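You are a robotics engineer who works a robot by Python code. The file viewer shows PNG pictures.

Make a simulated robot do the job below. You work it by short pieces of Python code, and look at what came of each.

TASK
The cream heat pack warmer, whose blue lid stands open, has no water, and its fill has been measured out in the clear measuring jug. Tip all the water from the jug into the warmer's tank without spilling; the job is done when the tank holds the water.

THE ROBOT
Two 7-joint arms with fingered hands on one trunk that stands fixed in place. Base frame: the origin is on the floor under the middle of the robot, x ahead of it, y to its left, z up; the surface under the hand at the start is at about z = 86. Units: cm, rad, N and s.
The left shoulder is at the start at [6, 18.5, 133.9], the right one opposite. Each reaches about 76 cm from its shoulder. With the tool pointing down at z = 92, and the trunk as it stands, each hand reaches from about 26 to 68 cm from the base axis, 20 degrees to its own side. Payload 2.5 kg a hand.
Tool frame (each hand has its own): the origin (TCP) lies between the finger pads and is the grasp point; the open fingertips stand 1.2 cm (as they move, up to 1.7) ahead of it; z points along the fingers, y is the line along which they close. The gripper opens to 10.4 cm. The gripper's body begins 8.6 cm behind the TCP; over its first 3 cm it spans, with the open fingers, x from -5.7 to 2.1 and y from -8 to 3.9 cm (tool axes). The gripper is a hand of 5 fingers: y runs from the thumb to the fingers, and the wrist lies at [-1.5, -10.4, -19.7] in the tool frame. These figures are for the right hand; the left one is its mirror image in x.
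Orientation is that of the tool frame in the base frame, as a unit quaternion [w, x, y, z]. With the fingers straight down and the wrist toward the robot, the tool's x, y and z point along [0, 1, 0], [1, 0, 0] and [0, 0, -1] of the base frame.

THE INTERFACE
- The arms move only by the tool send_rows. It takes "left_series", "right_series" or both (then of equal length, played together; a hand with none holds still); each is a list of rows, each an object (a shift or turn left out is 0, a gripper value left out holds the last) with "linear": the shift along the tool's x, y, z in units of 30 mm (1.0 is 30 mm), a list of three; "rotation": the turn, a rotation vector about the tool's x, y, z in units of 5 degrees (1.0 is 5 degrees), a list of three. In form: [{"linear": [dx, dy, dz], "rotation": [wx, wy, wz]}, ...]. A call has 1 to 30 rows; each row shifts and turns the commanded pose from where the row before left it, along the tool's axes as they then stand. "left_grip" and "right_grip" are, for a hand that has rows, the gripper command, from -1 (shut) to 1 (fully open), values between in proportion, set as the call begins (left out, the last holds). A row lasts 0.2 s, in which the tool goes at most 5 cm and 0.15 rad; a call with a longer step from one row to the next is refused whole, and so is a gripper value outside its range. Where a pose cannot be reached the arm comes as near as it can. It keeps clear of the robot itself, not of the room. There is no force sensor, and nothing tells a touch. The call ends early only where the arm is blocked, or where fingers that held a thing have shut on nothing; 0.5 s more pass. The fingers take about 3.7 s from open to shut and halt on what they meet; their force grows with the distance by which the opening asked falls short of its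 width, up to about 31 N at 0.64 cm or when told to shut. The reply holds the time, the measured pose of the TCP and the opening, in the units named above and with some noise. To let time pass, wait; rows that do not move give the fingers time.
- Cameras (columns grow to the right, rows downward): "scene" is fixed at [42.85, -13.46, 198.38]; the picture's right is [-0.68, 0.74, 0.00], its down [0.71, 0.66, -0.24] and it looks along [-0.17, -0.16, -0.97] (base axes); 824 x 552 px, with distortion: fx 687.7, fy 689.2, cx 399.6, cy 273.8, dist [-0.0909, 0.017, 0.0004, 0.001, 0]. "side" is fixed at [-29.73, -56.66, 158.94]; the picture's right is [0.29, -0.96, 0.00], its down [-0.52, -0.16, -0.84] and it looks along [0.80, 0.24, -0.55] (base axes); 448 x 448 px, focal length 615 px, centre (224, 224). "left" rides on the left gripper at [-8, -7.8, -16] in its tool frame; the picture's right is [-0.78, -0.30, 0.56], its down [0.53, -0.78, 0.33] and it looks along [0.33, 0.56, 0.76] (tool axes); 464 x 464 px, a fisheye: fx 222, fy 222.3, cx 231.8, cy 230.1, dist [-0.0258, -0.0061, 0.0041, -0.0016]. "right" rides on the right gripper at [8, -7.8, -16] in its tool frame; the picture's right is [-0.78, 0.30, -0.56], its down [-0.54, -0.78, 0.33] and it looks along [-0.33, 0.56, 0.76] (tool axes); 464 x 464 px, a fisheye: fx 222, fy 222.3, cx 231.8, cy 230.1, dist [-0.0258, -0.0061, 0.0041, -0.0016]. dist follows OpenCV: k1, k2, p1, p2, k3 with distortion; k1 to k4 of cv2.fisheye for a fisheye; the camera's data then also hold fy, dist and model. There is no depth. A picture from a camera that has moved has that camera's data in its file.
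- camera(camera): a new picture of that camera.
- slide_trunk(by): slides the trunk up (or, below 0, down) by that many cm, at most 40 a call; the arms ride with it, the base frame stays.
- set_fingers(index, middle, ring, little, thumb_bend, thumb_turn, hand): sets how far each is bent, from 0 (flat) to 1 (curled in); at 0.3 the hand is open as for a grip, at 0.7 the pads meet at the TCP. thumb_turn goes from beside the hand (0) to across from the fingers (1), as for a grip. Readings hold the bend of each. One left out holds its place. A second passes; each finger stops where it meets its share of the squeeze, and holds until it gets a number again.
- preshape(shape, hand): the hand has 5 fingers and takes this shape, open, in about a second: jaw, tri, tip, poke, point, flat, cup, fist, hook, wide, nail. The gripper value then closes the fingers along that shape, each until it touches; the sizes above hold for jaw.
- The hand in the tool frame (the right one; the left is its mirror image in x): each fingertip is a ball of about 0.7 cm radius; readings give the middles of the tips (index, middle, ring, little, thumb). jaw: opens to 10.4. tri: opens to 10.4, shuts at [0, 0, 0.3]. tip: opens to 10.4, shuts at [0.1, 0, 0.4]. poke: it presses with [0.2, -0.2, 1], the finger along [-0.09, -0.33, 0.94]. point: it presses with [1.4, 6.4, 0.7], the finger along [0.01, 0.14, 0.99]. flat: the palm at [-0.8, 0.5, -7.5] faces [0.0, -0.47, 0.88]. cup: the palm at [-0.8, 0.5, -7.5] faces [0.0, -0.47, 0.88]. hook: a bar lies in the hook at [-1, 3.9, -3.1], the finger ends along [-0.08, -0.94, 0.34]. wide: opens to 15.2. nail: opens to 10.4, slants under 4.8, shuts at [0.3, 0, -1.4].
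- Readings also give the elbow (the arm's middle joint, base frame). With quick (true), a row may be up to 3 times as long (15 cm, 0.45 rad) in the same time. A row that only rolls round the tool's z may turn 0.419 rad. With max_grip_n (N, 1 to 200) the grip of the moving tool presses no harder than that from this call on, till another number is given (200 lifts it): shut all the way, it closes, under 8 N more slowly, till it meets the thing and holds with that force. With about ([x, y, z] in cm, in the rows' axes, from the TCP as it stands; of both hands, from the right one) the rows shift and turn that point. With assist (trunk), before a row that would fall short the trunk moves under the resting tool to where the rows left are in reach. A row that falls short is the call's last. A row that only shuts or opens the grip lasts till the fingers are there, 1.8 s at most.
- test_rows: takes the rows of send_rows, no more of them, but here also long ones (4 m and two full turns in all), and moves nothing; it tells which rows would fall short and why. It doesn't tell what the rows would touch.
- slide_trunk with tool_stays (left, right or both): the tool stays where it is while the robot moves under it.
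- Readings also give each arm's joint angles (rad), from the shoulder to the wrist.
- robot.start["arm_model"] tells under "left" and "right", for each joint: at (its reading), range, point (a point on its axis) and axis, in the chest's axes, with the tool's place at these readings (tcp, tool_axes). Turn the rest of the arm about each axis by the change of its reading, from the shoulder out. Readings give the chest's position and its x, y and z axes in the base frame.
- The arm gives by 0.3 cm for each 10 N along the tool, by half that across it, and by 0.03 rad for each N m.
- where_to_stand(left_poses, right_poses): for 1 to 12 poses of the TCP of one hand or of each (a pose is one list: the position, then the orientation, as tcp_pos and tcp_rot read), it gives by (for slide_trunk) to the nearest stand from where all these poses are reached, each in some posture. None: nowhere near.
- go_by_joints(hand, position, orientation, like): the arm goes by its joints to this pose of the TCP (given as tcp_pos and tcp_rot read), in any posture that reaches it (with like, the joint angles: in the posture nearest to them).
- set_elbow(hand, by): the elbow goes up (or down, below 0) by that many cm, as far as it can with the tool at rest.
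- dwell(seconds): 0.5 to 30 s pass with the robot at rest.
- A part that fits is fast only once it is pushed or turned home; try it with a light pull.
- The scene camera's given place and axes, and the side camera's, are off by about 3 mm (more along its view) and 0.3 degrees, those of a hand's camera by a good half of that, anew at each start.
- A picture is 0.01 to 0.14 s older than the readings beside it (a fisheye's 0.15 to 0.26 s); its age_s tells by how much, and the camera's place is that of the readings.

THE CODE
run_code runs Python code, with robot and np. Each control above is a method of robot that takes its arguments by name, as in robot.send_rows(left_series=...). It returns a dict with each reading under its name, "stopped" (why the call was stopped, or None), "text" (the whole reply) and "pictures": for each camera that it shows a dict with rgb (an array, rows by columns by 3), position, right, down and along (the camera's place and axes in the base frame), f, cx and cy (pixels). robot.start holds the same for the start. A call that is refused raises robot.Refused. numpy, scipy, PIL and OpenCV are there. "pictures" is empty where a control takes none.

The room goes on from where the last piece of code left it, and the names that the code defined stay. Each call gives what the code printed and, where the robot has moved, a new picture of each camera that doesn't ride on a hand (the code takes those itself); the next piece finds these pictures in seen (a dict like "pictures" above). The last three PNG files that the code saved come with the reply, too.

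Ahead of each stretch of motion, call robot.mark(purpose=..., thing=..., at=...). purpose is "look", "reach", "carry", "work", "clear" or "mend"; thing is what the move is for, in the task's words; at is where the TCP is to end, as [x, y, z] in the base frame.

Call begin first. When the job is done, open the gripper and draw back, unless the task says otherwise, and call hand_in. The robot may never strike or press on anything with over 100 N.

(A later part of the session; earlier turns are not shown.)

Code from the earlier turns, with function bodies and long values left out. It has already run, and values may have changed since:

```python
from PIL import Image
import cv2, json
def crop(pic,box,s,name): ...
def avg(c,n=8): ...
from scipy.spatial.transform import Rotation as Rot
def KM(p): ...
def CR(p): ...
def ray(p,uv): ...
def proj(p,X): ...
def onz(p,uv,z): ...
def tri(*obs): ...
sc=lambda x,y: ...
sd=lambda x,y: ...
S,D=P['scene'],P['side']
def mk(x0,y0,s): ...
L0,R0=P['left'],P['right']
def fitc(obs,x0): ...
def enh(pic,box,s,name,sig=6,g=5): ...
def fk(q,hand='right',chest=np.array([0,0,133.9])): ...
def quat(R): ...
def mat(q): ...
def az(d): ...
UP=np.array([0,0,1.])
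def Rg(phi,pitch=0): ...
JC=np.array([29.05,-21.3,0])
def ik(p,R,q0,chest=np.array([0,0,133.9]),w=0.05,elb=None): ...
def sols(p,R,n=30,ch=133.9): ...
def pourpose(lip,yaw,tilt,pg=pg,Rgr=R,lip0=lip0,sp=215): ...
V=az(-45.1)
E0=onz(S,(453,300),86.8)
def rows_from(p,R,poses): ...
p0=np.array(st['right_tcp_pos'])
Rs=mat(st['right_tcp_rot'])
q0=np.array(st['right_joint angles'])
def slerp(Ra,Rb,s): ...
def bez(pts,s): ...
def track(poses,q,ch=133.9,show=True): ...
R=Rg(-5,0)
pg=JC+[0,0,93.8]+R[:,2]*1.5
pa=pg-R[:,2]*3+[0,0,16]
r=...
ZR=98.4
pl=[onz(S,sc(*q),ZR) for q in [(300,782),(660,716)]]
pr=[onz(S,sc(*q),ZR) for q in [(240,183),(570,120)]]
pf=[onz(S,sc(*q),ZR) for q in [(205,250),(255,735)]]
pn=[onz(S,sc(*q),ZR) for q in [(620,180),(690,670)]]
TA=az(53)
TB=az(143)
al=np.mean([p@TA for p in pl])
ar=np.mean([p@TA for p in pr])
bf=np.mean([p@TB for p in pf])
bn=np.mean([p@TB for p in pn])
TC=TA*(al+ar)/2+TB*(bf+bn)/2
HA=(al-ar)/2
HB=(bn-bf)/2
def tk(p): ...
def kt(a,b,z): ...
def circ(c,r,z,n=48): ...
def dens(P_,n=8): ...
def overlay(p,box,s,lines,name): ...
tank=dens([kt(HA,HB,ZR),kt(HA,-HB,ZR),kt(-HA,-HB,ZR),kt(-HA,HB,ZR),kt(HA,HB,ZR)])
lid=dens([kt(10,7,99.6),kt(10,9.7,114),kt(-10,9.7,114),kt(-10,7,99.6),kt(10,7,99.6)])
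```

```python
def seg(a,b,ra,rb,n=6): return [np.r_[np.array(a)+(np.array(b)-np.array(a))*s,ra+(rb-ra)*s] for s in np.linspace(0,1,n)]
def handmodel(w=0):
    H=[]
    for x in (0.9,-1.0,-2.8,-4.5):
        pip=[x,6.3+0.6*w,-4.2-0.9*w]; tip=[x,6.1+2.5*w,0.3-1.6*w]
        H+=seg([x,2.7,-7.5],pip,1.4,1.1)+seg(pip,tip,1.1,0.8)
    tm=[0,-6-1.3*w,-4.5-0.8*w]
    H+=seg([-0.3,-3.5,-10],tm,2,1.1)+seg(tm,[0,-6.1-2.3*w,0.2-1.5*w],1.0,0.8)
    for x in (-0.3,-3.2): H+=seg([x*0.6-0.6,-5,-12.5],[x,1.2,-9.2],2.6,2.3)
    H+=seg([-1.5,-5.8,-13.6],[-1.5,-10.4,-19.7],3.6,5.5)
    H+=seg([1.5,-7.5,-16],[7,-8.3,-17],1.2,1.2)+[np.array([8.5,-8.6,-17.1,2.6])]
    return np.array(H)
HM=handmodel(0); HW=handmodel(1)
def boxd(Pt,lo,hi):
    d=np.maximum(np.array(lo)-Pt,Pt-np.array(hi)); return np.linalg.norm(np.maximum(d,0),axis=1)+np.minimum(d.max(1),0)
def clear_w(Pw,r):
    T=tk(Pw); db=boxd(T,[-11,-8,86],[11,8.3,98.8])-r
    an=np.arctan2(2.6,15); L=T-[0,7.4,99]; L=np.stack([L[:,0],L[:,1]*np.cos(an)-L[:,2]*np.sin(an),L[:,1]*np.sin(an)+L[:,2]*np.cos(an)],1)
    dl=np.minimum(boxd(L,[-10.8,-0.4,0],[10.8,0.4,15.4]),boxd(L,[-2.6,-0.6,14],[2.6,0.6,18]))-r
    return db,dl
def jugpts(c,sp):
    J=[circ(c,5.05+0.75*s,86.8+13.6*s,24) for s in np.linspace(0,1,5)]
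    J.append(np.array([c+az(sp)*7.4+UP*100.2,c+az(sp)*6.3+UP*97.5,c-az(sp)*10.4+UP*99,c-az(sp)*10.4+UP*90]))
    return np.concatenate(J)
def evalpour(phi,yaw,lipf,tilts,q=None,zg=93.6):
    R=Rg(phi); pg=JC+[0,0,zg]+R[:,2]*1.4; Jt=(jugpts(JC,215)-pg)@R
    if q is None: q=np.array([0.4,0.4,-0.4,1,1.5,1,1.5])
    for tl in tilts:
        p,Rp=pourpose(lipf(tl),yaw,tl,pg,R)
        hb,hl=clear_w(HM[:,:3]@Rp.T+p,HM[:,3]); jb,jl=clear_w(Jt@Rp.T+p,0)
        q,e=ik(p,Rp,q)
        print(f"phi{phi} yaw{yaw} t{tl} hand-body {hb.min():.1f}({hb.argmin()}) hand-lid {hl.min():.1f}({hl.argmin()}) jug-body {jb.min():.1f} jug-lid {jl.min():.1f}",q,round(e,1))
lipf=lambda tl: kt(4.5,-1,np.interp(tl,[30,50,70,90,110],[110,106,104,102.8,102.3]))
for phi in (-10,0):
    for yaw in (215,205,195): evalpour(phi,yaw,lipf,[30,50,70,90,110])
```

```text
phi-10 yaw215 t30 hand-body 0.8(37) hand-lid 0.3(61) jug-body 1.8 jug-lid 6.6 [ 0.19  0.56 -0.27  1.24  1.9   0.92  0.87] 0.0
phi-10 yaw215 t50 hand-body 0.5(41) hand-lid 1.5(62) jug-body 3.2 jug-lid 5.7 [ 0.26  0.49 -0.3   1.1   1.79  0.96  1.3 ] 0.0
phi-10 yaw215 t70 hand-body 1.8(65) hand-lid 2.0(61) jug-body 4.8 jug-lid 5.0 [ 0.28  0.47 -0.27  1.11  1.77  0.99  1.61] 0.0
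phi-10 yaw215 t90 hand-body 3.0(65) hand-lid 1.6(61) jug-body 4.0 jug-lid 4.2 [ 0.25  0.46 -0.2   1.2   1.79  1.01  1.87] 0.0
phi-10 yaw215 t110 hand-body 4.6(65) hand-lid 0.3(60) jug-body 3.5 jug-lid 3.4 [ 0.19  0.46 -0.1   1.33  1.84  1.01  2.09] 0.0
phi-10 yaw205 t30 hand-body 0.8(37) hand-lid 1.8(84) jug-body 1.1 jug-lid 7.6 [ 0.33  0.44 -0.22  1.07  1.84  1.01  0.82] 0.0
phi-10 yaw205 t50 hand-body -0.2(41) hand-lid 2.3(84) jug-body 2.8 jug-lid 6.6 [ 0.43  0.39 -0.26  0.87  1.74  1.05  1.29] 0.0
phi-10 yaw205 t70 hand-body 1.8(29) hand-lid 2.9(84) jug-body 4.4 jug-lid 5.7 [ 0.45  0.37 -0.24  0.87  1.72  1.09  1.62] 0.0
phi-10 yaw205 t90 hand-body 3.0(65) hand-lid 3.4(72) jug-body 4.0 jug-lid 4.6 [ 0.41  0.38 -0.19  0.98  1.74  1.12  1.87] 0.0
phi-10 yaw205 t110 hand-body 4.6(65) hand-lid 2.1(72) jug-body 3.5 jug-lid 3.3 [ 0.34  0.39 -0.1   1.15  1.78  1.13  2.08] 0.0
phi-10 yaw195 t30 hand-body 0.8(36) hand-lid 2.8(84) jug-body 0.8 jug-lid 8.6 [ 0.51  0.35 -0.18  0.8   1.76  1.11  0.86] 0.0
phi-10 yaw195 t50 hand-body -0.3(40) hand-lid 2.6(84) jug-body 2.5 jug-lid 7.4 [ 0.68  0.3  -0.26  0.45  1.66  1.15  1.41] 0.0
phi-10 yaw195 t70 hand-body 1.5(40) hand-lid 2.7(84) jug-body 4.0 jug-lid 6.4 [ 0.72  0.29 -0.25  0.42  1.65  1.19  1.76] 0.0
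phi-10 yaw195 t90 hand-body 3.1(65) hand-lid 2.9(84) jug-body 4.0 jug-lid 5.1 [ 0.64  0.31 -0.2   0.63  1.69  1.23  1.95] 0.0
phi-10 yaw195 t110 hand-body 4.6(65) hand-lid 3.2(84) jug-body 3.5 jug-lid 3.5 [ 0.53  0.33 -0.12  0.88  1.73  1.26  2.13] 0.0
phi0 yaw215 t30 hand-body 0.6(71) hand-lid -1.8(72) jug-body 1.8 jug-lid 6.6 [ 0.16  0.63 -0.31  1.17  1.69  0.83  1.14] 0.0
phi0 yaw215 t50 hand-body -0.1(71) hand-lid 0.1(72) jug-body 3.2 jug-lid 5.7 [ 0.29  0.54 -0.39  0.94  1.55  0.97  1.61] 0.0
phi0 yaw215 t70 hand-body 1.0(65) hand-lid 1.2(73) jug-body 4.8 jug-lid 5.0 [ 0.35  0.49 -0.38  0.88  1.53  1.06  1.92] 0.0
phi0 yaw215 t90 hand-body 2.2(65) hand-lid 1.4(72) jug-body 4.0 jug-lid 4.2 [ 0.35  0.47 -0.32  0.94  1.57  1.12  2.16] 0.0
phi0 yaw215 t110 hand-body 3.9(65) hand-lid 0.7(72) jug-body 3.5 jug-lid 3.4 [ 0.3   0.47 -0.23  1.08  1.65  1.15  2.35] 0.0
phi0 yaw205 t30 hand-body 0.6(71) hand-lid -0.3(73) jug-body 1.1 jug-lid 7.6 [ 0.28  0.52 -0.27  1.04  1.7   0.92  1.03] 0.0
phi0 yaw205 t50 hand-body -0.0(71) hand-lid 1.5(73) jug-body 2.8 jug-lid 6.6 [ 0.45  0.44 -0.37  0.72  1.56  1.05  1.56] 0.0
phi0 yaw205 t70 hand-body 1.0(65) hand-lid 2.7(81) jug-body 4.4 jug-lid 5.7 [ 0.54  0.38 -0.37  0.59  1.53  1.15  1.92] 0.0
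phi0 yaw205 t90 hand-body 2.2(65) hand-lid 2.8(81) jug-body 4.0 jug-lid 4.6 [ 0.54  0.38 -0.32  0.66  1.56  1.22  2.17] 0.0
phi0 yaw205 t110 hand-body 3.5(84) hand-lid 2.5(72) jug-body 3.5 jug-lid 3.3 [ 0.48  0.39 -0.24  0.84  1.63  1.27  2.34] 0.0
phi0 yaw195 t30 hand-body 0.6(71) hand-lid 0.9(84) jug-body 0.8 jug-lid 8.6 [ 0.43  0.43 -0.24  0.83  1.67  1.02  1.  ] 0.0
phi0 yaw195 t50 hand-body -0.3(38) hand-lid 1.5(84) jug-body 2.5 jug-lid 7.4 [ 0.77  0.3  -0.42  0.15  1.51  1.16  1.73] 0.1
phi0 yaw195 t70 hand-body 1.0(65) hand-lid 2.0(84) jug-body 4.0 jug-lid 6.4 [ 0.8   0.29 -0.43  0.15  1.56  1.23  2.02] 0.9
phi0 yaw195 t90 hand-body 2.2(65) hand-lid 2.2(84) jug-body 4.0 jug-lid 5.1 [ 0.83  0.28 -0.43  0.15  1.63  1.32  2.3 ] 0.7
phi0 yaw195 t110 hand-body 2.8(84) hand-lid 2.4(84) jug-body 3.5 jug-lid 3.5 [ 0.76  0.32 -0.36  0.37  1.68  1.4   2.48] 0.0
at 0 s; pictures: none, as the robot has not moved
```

```python
def jugdense(c,sp):
    J=[circ(c,5.05+0.75*s,86.8+13.6*s,48) for s in np.linspace(0,1,15)]
    J.append(dens([c+az(sp-35)*5.8+UP*100.4,c+az(sp-6)*7.4+UP*100.3,c+az(sp+6)*7.4+UP*100.3,c+az(sp+35)*5.8+UP*100.4]))
    J.append(dens([c+az(sp)*7.4+UP*100.3,c+az(sp)*5.6+UP*96]))
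    for o in (-1,1): J.append(dens([c-az(sp)*5.7+UP*99.5,c-az(sp)*10.4+UP*99.5,c-az(sp)*10.4+UP*89,c-az(sp)*5.2+UP*89])+az(sp+90)*o*1.1)
    return np.concatenate(J)
JD=jugdense(JC,215)
def cj(p,R,H=HW):
    d=np.linalg.norm((H[:,:3]@R.T+p)[:,None]-JD[None],axis=2).min(1)-H[:,3]; return round(float(d.min()),1),int(d.argmin())
def gp(phi,back,z,pitch=0):
    R=Rg(phi,pitch); return JC+[0,0,z]+az(phi)*(1.4-back),R
PHI=-12
pg,RG=gp(PHI,0,93.6)
lipf=lambda tl: kt(np.interp(tl,[0,45],[14,5.2]),-1.8,np.interp(tl,[0,30,50,70,90,110],[116,111.5,107.8,104.6,102.6,102]))
for phia,pit in [(0,0),(8,0),(15,0),(5,10)]:
    pa,Ra=gp(phia,3.5,108,pit)
    q1,e=ik(pa,Ra,np.array([-0.7,0.3,-0.6,2,1.2,1.4,0.4]))
    poses=[fk(q0+(q1-q0)*s)[:2] for s in np.linspace(0,1,15)[1:]]
    poses+=[gp(phia+(PHI-phia)*s,b,z,pit*(1-s)) for s,b,z in [(.25,3.5,103),(.5,3.3,98),(.75,2.3,94.6),(1,0,93.6)]]
    print([cj(*x) for x in poses[9:]])
    poses+=[(pg+[0.5,-0.5,4],RG),(pg+[8,-6,10],Rg(PHI-4))]+[pourpose(lipf(t),203,t,pg,RG) for t in (0,30,50,70,90,112)]
    r=robot.test_rows(right_series=rows_from(p0,Rs,poses)); print(phia,pit,r['text'])
```

```text
[(4.1, 75), (3.0, 74), (2.7, 67), (2.2, 36), (2.7, 38), (1.1, 27), (1.3, 3), (1.8, 1), (-0.2, 0)]
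0 0 every row is in reach
right fingertips at the last pose, as now bent (base frame): [[50.9, -55.5, 108.2], [52.4, -55.0, 108.9], [53.8, -54.1, 109.3], [54.9, -52.0, 108.8], [45.3, -49.1, 116.4]]
[(5.2, 75), (3.7, 74), (3.1, 67), (2.3, 36), (2.6, 37), (1.0, 26), (1.3, 2), (1.8, 1), (-0.2, 0)]
8 0 every row is in reach
right fingertips at the last pose, as now bent (base frame): [[50.9, -55.5, 108.2], [52.4, -55.0, 108.9], [53.8, -54.1, 109.2], [54.9, -52.0, 108.7], [45.3, -49.1, 116.3]]
[(6.0, 59), (4.3, 73), (3.4, 67), (2.5, 36), (2.7, 37), (1.0, 26), (1.3, 2), (1.8, 1), (-0.2, 0)]
15 0 every row is in reach
right fingertips at the last pose, as now bent (base frame): [[50.9, -55.5, 108.2], [52.4, -55.0, 108.9], [53.8, -54.1, 109.3], [54.9, -52.0, 108.8], [45.3, -49.1, 116.4]]
[(6.6, 75), (5.8, 73), (5.2, 36), (4.1, 36), (4.0, 39), (1.4, 26), (1.0, 3), (1.8, 1), (-0.2, 0)]
5 10 right hand would fall short: row 14 (row 14: the arm would meet the robot's body; short by 2.8 cm and 0.14 rad; another posture of the arm reaches the last pose; with assist the robot looks for a place from which the rows are in reach)
right fingertips at the last pose, as now bent (base frame): [[50.8, -55.5, 108.2], [52.4, -55.0, 108.9], [53.8, -54.1, 109.2], [54.9, -52.0, 108.7], [45.3, -49.1, 116.3]]
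at 0 s; pictures: scene, side
```

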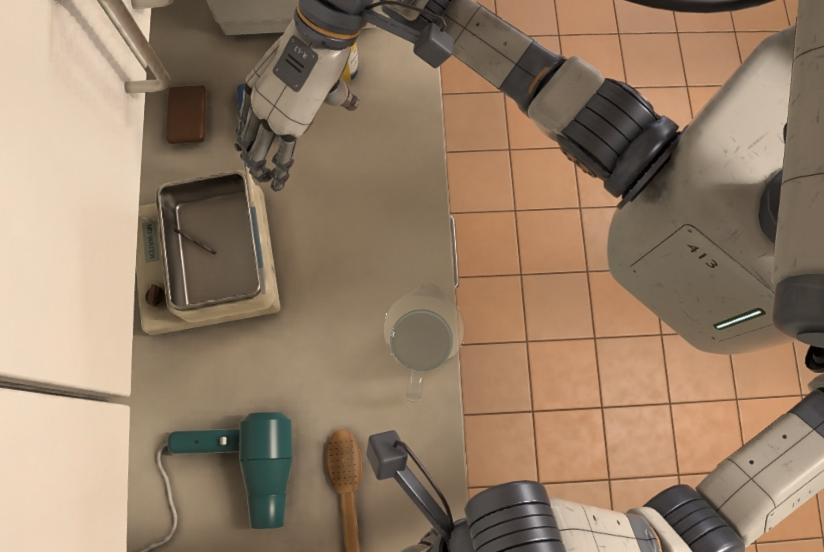

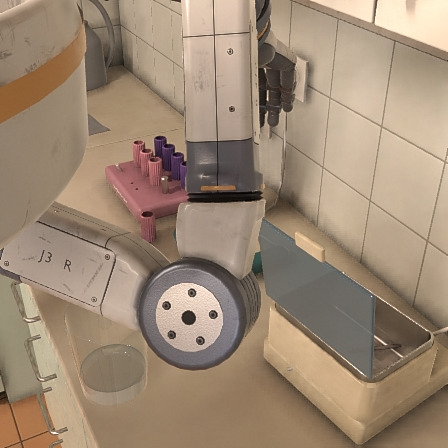

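```python
def ease(n,a=0.25):
    t=(np.arange(n)+.5)/n; v=np.minimum(1,np.minimum(t,1-t)/a); return np.cumsum(v)/v.sum()
def stepmax(rows): return max(np.linalg.norm(r['linear'])*3 for r in rows),max(np.radians(np.linalg.norm(r['rotation'])*5) for r in rows)
pa,Ra=gp(8,3.8,108.8)
q1,e=ik(pa,Ra,np.array([-0.7,0.3,-0.6,2,1.2,1.4,0.4]))
poses=[fk(q0+(q1-q0)*s)[:2] for s in ease(22)]; poses[-1]=(pa,Ra)
rows=rows_from(p0,Rs,poses); print(stepmax(rows))
cl=[min(clear_w(HW[:,:3]@R_.T+p_,HW[:,3])[1]) for p_,R_ in poses]; cjs=[cj(*x)[0] for x in poses]
print(np.array(cl),cjs)
rest=[gp(8+(PHI-8)*s,b,z) for s,b,z in [(.25,3.8,103),(.5,3.5,98),(.75,2.3,94.6),(1,0,93.6)]]
t=robot.test_rows(right_series=rows_from(p0,Rs,poses+rest)); print(t['text'])
def show(r):
    global cur
    cur=r; print(r['stopped'],{k:v for k,v in r.items() if k.startswith('right') or k in('t','chest position')})
if t['text'].startswith('every') and min(cl)>3 and min(cjs)>2:
    robot.mark(purpose="reach",thing="clear measuring jug",at=[float(v) for v in pg])
    r=robot.preshape(shape="wide",hand="right"); show(r)
    r=robot.send_rows(right_series=rows,right_grip=1); show(r)
    Q={c:avg(c,5) for c in ['scene','side','right','left']}
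    crop(Q['right'],(0,0,464,464),2,'a.png')
    crop(Q['scene'],(340,220,600,440),4,'b.png')
```

```text
(np.float64(4.049431589842797), np.float64(0.16239072307127903))
[15.04 14.65 14.14 13.78 12.96 11.56 10.94  8.51  6.39  4.82  4.35  5.18  6.94  8.36  8.88 10.03 10.88 11.92 13.16 14.42 15.32 15.64] [34.2, 33.8, 32.5, 30.3, 27.3, 23.7, 20.2, 16.9, 13.9, 11.4, 9.4, 8.0, 7.0, 6.4, 4.9, 4.2, 3.8, 3.3, 2.9, 3.0, 3.3, 3.5]
every row is in reach
right fingertips at the last pose, as now bent (base frame): [[29.4, -27.3, 94.2], [29.5, -27.4, 92.5], [29.1, -27.3, 90.8], [27.2, -26.7, 89.4], [31.7, -15.8, 93.7]]
None {'t': 0.9, 'right_tcp_pos': [26.64, -40.87, 131.42], 'right_tcp_rot': [0.001, 0.707, 0.707, 0.0], 'right_gripper_width': 15.0, 'right_shape': 'wide', 'right_bend': [0.15, 0.17, 0.14, 0.04, 0.0, 1.0], 'right_fingertips': [[0.61, 8.13, -1.28], [-1.08, 8.15, -1.18], [-2.75, 8.18, -1.6], [-4.45, 7.48, -3.36], [-0.07, -8.35, -1.44]], 'right_joint angles': [-0.358, 1.271, 1.438, 2.04, 1.613, -2.011, 0.19], 'right_elbow': [4.12, -44.85, 128.31], 'chest position': [-0.01, 0.1, 133.87]}
Traceback (most recent call last):
  File "code13", line 19, in <module>
    r=robot.send_rows(right_series=rows,right_grip=1); show(r)
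Refused: row 15 steps farther than a row can; nothing moved
at 1 s; pictures: scene, side
```

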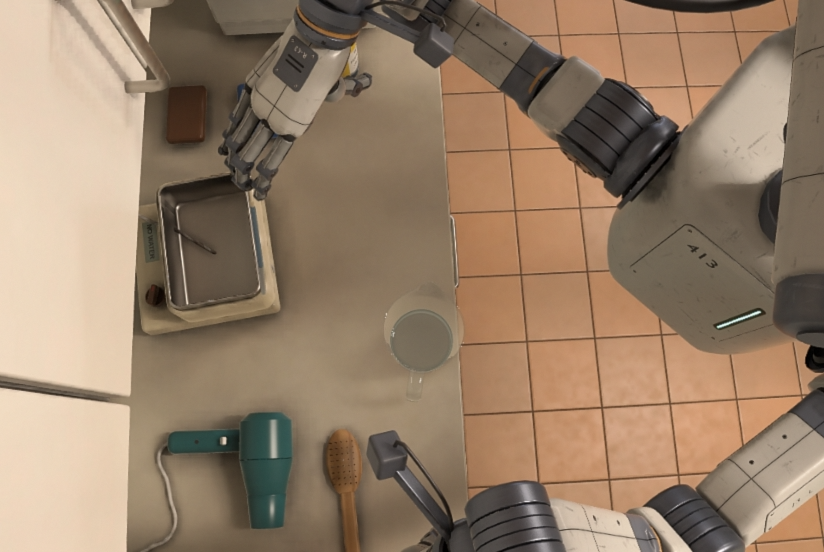

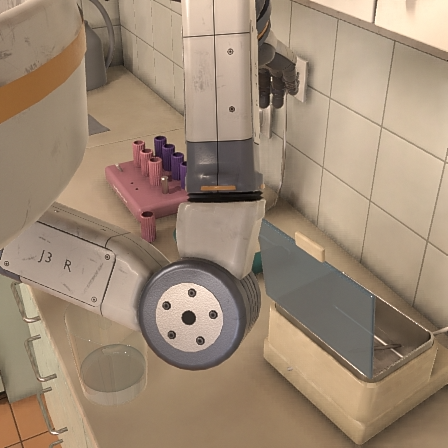

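```python
poses=[fk(q0+(q1-q0)*s)[:2] for s in ease(26)]; poses[-1]=(pa,Ra)
rows=rows_from(p0,Rs,poses); print(stepmax(rows))
t=robot.test_rows(right_series=rows_from(p0,Rs,poses+rest)); print(t['text'])
if t['text'].startswith('every'):
    r=robot.send_rows(right_series=rows,right_grip=1); show(r); print(pa,quat(Ra))
    Q={c:avg(c,5) for c in ['scene','side','right','left']}
    crop(Q['right'],(0,0,464,464),2,'a.png')
    crop(Q['scene'],(340,220,600,440),4,'b.png')
```

```text
(np.float64(3.431010078443964), np.float64(0.13754767315604902))
every row is in reach
right fingertips at the last pose, as now bent (base frame): [[27.3, -29.3, 94.2], [27.4, -29.3, 92.5], [27.0, -29.2, 90.8], [25.4, -28.1, 89.1], [30.7, -13.1, 93.6]]
None {'t': 7.2, 'right_tcp_pos': [26.61, -21.59, 108.92], 'right_tcp_rot': [-0.051, 0.706, 0.049, 0.705], 'right_gripper_width': 15.19, 'right_shape': 'wide', 'right_bend': [0.14, 0.16, 0.13, 0.0, 0.0, 1.0], 'right_fingertips': [[0.56, 8.36, -1.38], [-1.01, 8.25, -1.25], [-2.77, 8.23, -1.66], [-4.62, 7.63, -3.56], [-0.01, -8.3, -1.51]], 'right_joint angles': [-1.03, 0.23, -0.326, 2.234, 1.138, 0.983, 0.449], 'right_elbow': [-15.71, -24.1, 118.67], "right joints allow a turn about the tool's z of": [0.0, -3.84], 'chest position': [-0.01, 0.1, 133.86]}
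[ 26.67 -21.63 108.8 ] [-0.04932527561613235, 0.7053843046066396, 0.04932527561613235, 0.7053843046066396]
at 7 s; pictures: scene, side, a.png, b.png
```

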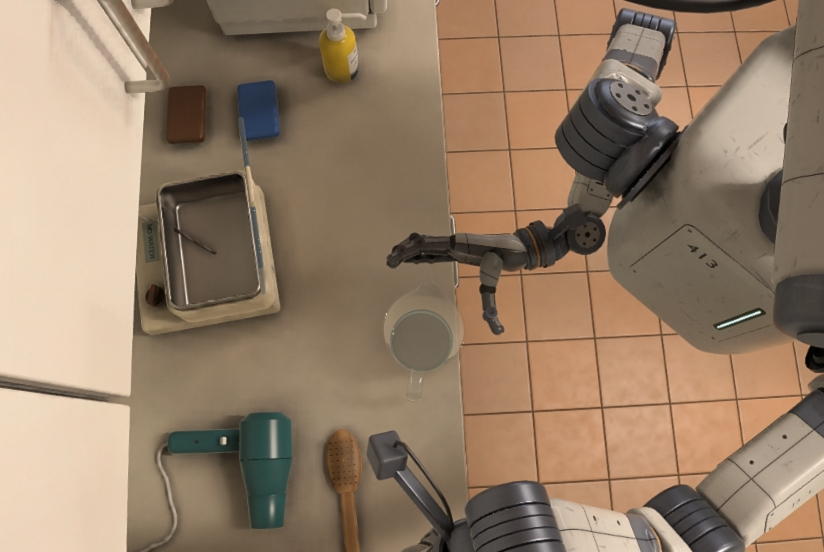

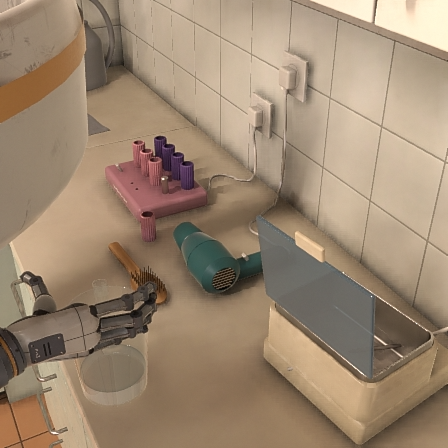

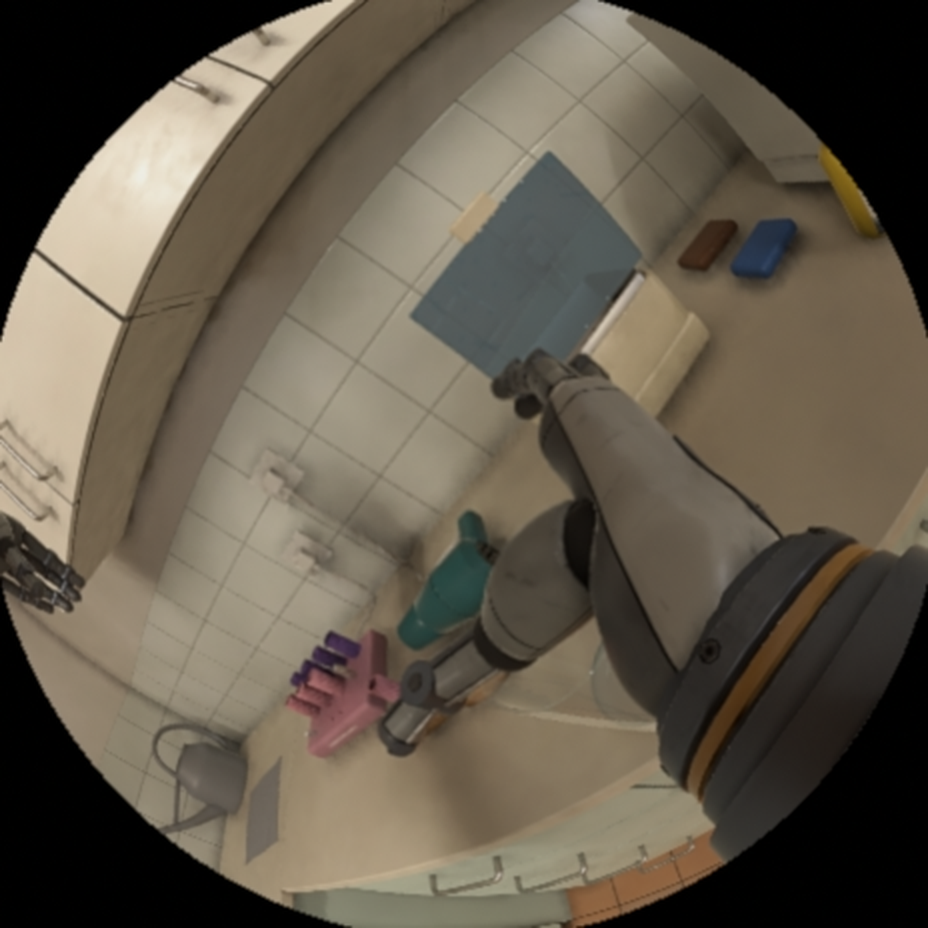

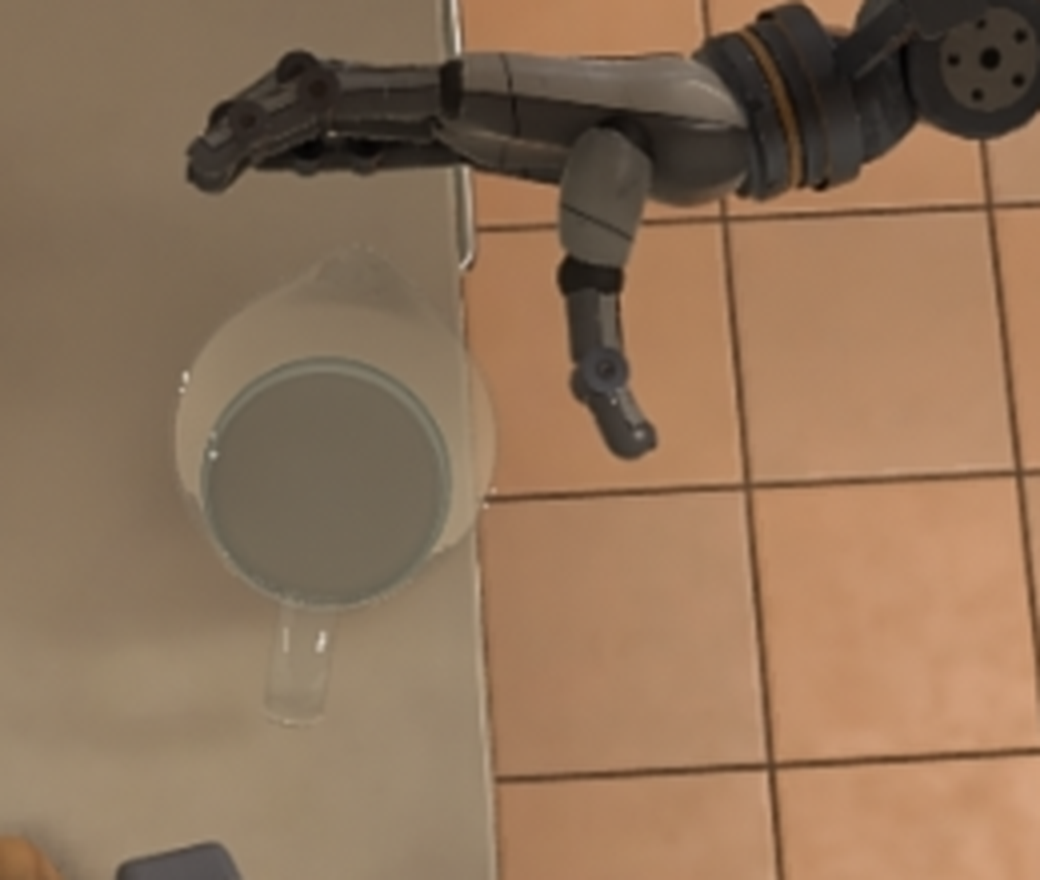

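```python
pc=np.array(cur['right_tcp_pos']); Rc=mat(cur['right_tcp_rot'])
f4=mk(340,220,4)
for n,q,x in [('index tip',(212,165),0.56),('thumb tip',(630,436),0),('dip',(237,118),.6),('pip',(312,85),.6),('mcp',(452,88),.6),('prox inner',(390,120),.6),('palm inner1',(470,148),0),('palm inner2',(555,172),0),('thenar in',(560,200),0),('thenar out',(648,190),0),('th base',(612,135),0),('th mcp',(590,277),0),('th ip',(602,372),0),('th in',(570,320),0),('back',(560,55),0),('back2',(690,57),0),('wr',(990,65),1.5),('wr edge',(985,137),1.5),('flange a',(790,5),-1.5),('flange b',(830,190),-1.5)]:
    w=onz(S,f4(*q),pc[2]+x); print(n,Rc.T@(w-pc))
tips=np.array(cur['right_fingertips'])@Rc.T+pc
print(proj(S,tips),f4(212,165),f4(630,436)); print(proj(D,tips))
model=[circ(JC,5.8,100.4),circ(JC,5.05,86.8),circ(JC,4.9,89.85),dens([JC+az(215)*7.4+UP*100.2,JC+az(35)*10.3+UP*99.5,JC+az(35)*10.3+UP*90])]
overlay(Q['right'],(200,270,380,410),5.5,model,'a.png')
overlay(Q['side'],(0,250,180,420),5.5,model+[circ(t,0.7,t[2]) for t in tips],'b.png')
enh(Q['right'],(200,270,380,410),5.5,'c.png',g=3)
```

```text
index tip [ 0.58  8.32 -1.58]
thumb tip [-0.03 -8.15 -1.94]
dip [ 0.62  8.55 -3.39]
pip [ 0.61  7.13 -5.77]
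mcp [ 0.6   3.19 -8.36]
prox inner [ 0.6   4.29 -6.24]
palm inner1 [-0.    1.59 -7.12]
palm inner2 [-0.01 -1.23 -8.05]
thenar in [-0.01 -1.89 -7.33]
thenar out [-0.02 -4.14 -9.3 ]
th base [ -0.02  -2.11 -10.22]
th mcp [-0.02 -4.16 -5.68]
th ip [-0.02 -6.23 -3.21]
th in [-0.02 -4.4  -4.08]
back [ -0.01   0.87 -11.59]
back2 [ -0.03  -2.82 -14.05]
wr [  1.44 -11.36 -19.06]
wr edge [  1.44 -12.5  -16.81]
flange a [ -1.54  -4.64 -18.16]
flange b [ -1.54  -9.27 -13.3 ]
[[391.56 262.02]
 [391.85 266.17]
 [393.84 267.05]
 [405.11 261.88]
 [496.39 331.97]] (392.625, 260.875) (497.125, 328.625)
[[151.76 286.66]
 [151.92 295.47]
 [151.8  307.94]
 [144.5  327.97]
 [ 28.18 278.27]]
at 7 s; pictures: a.png, b.png, c.png
```

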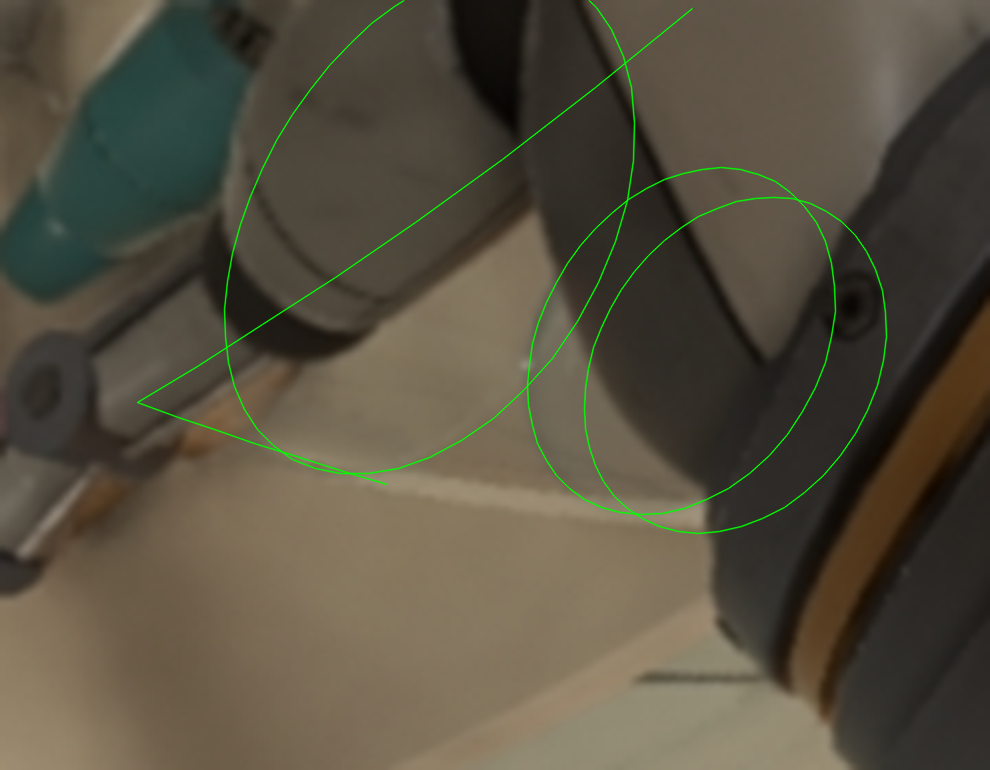

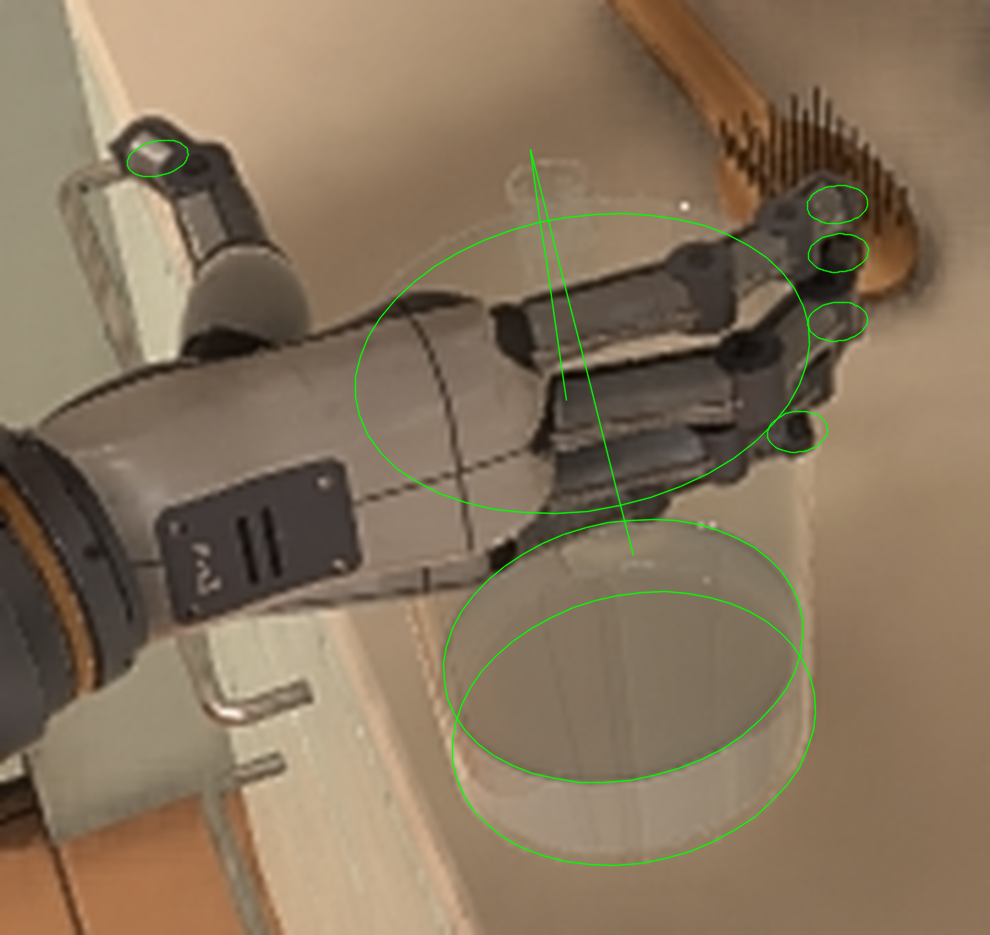

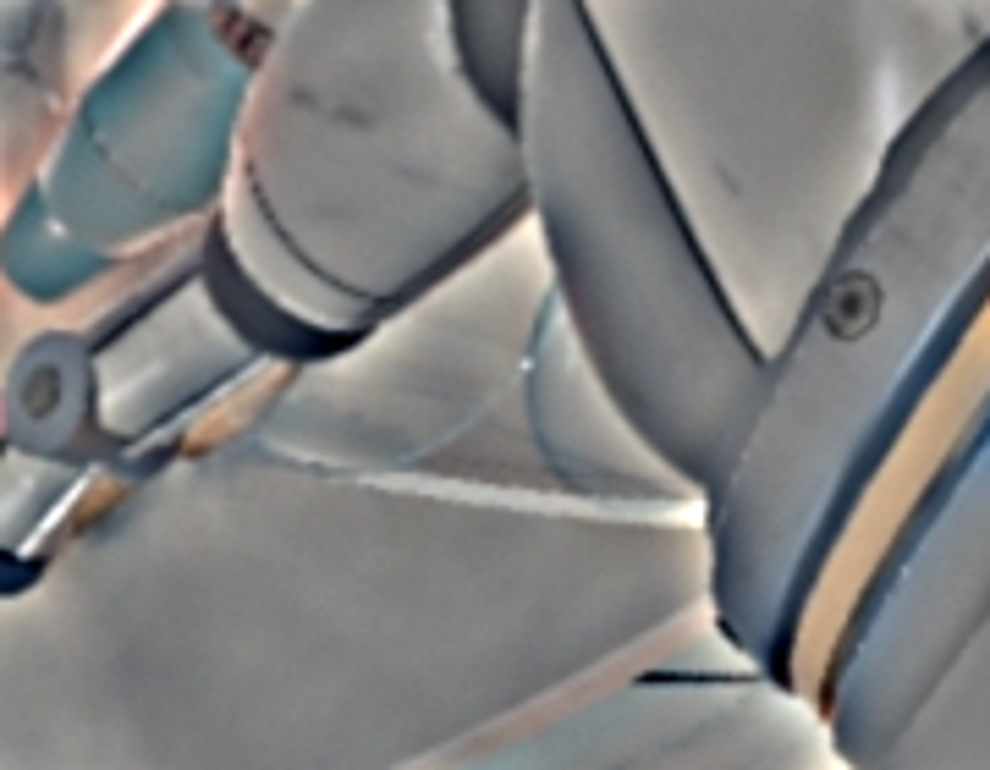

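```python
def tool_on_x(pic,uv,p,R,x=0):
    o,d=ray(pic,uv); o=R.T@(o-p); d=R.T@d; return o+d*(x-o[0])/d[0]
f2=mk(0,0,2)
for q in [(470,628),(408,648),(395,668)]: print('jaw',tool_on_x(R0,f2(*q),p0,Rs,0.3))
for q in [(500,648),(418,685),(398,738)]: print('wide',tool_on_x(Q['right'],f2(*q),pc,Rc,0.3))
print('lid TL',tri((Q['side'],(258.5,216.5)),(Q['right'],f2(412,316)),(R0,(194,226))))
print('lid TR',tri((Q['side'],sd(535,385)),(Q['right'],f2(548,151)),(S,(241,118))))
def handmodel(w=0):
    H=[]
    for x in (0.9,-1.0,-2.8,-4.6):
        pip=[x,6.3+0.85*w,-4.6-0.95*w]; dip=[x,7.1+1.45*w,-1.9-1.3*w]; tip=[x,6.7+1.65*w,0-1.35*w]
        H+=seg([x,3.2,-8.1],pip,1.2,1.1)+seg(pip,dip,1.1,0.9,3)+seg(dip,tip,0.9,0.8,3)
    H+=seg([0,-2.3,-9.6],[0,-3.4,-7],1.5,1.5,3)+seg([0,-4.2,-5.3],[0,-6.3,-2.8],1.05,0.9,5)+seg([0,-6.3,-2.8],[0,-8.3,-1.5],0.9,0.8,4)
    for x in (0.6,-1.7,-4.0): H+=seg([x*0.7-0.5,-4.3,-12.3],[x,1.8,-8.8],2.2,1.7)
    H+=seg([-1.5,-6.2,-14.2],[-1.5,-10.4,-19.7],3.5,4.8)
    H+=seg([1.5,-7.5,-16],[7,-8.3,-17],1.2,1.2)+[np.array([8.5,-8.6,-17.1,2.6])]
    return np.array(H)
HM=handmodel(0); HW=handmodel(1); print(len(HM))
def gp(phi,back,z,cy=0.75,cz=-1.0):
    R=Rg(phi); return JC+[0,0,z]-R@np.array([0,cy,cz+back]),R
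for PH in (-12,-18):
    pg,RG=gp(PH,0,93.6)
    way=[(pc+(gp(0,3,103)[0]-pc)*1,Rg(0))]+[gp(PH*s,b,z) for s,b,z in [(.4,2.9,99),(.75,2.6,95.5),(.95,1.5,93.8),(1,0,93.6)]]
    print([cj(*x,HW) for x in way])
    Jt=(jugpts(JC,215)-pg)@RG
    for yaw in (210,203):
      for tl in (30,50,70,90,112):
        p,Rp=pourpose(lipf(tl),yaw,tl,pg,RG)
        hb,hl=clear_w(HM[:,:3]@Rp.T+p,HM[:,3]); jb,jl=clear_w(Jt@Rp.T+p,0)
        print(f"phi{PH} yaw{yaw} t{tl} hand-body {hb.min():.1f}({hb.argmin()}) hand-lid {hl.min():.1f}({hl.argmin()}) jug-body {jb.min():.1f} jug-lid {jl.min():.1f}")
    way+=[(pg+[0.5,-0.5,4],RG),(pg+[8,-6,10],Rg(PH-4))]+[pourpose(lipf(t),205,t,pg,RG) for t in (0,30,50,70,90,112)]
    print(robot.test_rows(right_series=rows_from(pc,Rc,way))['text'])
```

```text
jaw [ 0.3  -4.36 -3.73]
jaw [ 0.3  -5.17  0.17]
jaw [ 0.3  -6.09  0.65]
wide [ 0.3  -5.05 -5.82]
wide [ 0.3  -6.55 -1.87]
wide [ 0.3  -8.67 -1.81]
lid TL (array([ 38.88, -40.49, 114.55]), [0.32, 0.2, 0.28])
lid TR (array([ 26.51, -57.27, 114.82]), [0.33, 0.3, 0.13])
91
[(1.3, 27), (1.2, 7), (1.7, 53), (1.1, 52), (0.1, 51)]
phi-12 yaw210 t30 hand-body 3.2(41) hand-lid 4.6(90) jug-body 5.3 jug-lid 8.6
phi-12 yaw210 t50 hand-body 2.2(41) hand-lid 2.5(90) jug-body 4.9 jug-lid 7.3
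phi-12 yaw210 t70 hand-body 2.9(29) hand-lid 3.1(90) jug-body 5.4 jug-lid 6.2
phi-12 yaw210 t90 hand-body 3.4(1) hand-lid 3.2(60) jug-body 3.8 jug-lid 5.1
phi-12 yaw210 t112 hand-body 4.8(0) hand-lid 1.6(60) jug-body 3.2 jug-lid 3.9
phi-12 yaw203 t30 hand-body 2.9(41) hand-lid 5.9(90) jug-body 4.7 jug-lid 9.2
phi-12 yaw203 t50 hand-body 1.8(41) hand-lid 2.8(90) jug-body 4.6 jug-lid 7.8
phi-12 yaw203 t70 hand-body 2.6(29) hand-lid 3.0(90) jug-body 5.2 jug-lid 6.7
phi-12 yaw203 t90 hand-body 3.4(1) hand-lid 3.5(90) jug-body 3.8 jug-lid 5.4
phi-12 yaw203 t112 hand-body 4.9(0) hand-lid 3.0(60) jug-body 3.2 jug-lid 3.9
every row is in reach
right fingertips at the last pose, as now bent (base frame): [[51.7, -54.6, 105.7], [53.2, -54.0, 106.4], [54.6, -53.1, 106.8], [55.6, -50.6, 106.8], [43.3, -46.0, 117.1]]
[(1.3, 27), (1.1, 7), (1.8, 53), (1.1, 52), (0.1, 51)]
phi-18 yaw210 t30 hand-body 3.3(41) hand-lid 5.7(63) jug-body 5.3 jug-lid 8.6
phi-18 yaw210 t50 hand-body 2.3(41) hand-lid 2.8(90) jug-body 4.9 jug-lid 7.3
phi-18 yaw210 t70 hand-body 2.9(17) hand-lid 3.0(90) jug-body 5.4 jug-lid 6.2
phi-18 yaw210 t90 hand-body 3.5(5) hand-lid 3.3(61) jug-body 3.8 jug-lid 5.1
phi-18 yaw210 t112 hand-body 5.0(5) hand-lid 1.2(60) jug-body 3.2 jug-lid 3.9
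phi-18 yaw203 t30 hand-body 3.0(41) hand-lid 6.8(64) jug-body 4.7 jug-lid 9.2
phi-18 yaw203 t50 hand-body 1.9(41) hand-lid 3.5(90) jug-body 4.6 jug-lid 7.8
phi-18 yaw203 t70 hand-body 2.7(29) hand-lid 3.1(90) jug-body 5.2 jug-lid 6.7
phi-18 yaw203 t90 hand-body 3.5(5) hand-lid 3.5(90) jug-body 3.8 jug-lid 5.4
phi-18 yaw203 t112 hand-body 5.0(5) hand-lid 2.6(60) jug-body 3.2 jug-lid 3.9
every row is in reach
right fingertips at the last pose, as now bent (base frame): [[51.6, -54.0, 105.3], [53.1, -53.4, 106.0], [54.4, -52.4, 106.4], [55.3, -49.9, 106.5], [43.4, -46.7, 117.7]]
at 7 s; pictures: scene, side
```

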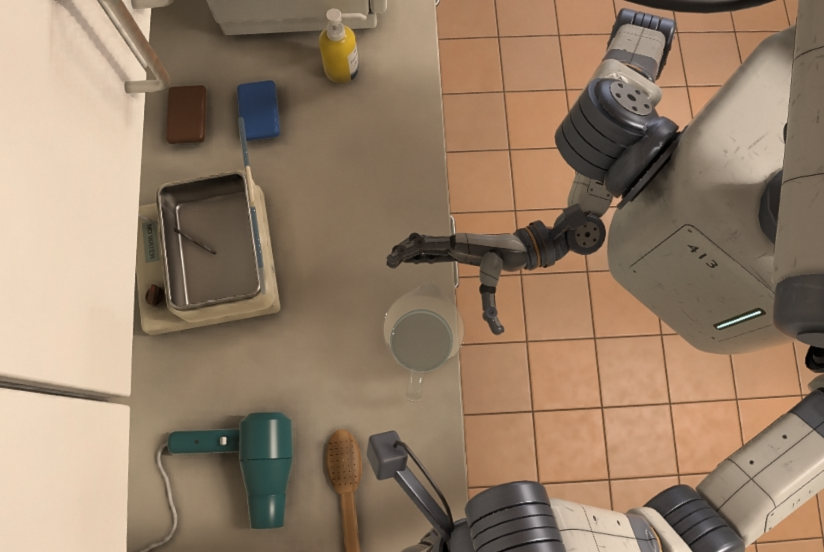

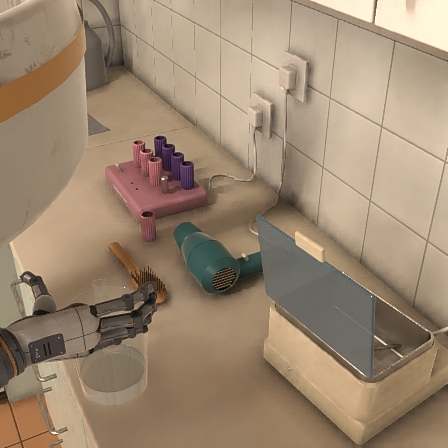

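```python
from scipy.interpolate import PchipInterpolator as PC
PHI=-14
pg,RG=gp(PHI,0,93.6)
K=np.array([[8,3.4,108.8,0],[1,3.4,104,0.5],[-5,3.2,99.3,0.6],[-10.5,2.7,95.3,0.75],[PHI,1.3,93.6,0.75]])
f=PC(np.linspace(0,1,5),K)
poses=[gp(*f(s)) for s in ease(14)]
print([cj(*x,HW)[0] for x in poses])
cmd=(pa,Ra)
def go(poses,**kw):
    global cmd
    rows=rows_from(*cmd,poses); m=stepmax(rows); assert m[0]<=5 and m[1]<=0.15,m
    t=robot.test_rows(right_series=rows)['text']; assert t.startswith('every'),t
    r=robot.send_rows(right_series=rows,**kw); show(r); cmd=poses[-1]
    print('err',np.array(r['right_tcp_pos'])-cmd[0],np.degrees(Rot.from_matrix(mat(r['right_tcp_rot'])@cmd[1].T).as_rotvec()))
    return r
go(poses)
Q={c:avg(c,5) for c in ['scene','side','right','left']}
overlay(Q['right'],(130,130,400,400),3.6,model,'a.png')
overlay(Q['scene'],(350,240,560,420),5,[],'b.png')
overlay(Q['side'],(0,250,198,448),5,[],'c.png')
```

```text
[3.7, 3.1, 2.2, 1.8, 1.7, 1.6, 1.4, 1.9, 1.9, 1.8, 1.5, 1.2, 1.1, 1.0]
None {'t': 10.4, 'right_tcp_pos': [28.83, -20.35, 93.63], 'right_tcp_rot': [0.084, 0.702, -0.086, 0.702], 'right_gripper_width': 15.19, 'right_shape': 'wide', 'right_bend': [0.14, 0.16, 0.13, 0.0, 0.0, 1.0], 'right_fingertips': [[0.56, 8.36, -1.38], [-1.01, 8.25, -1.25], [-2.77, 8.23, -1.66], [-4.62, 7.63, -3.56], [-0.01, -8.3, -1.51]], 'right_joint angles': [-0.408, 0.054, -0.59, 1.332, 1.358, 1.578, 0.6], 'right_elbow': [-3.26, -18.77, 108.27], "right joints allow a turn about the tool's z of": [4.189, -4.363], 'chest position': [-0.02, 0.1, 133.88]}
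err [-0.11  0.15  0.03] [ 0.16 -0.02  0.19]
at 10 s; pictures: scene, side, a.png, b.png, c.png
```

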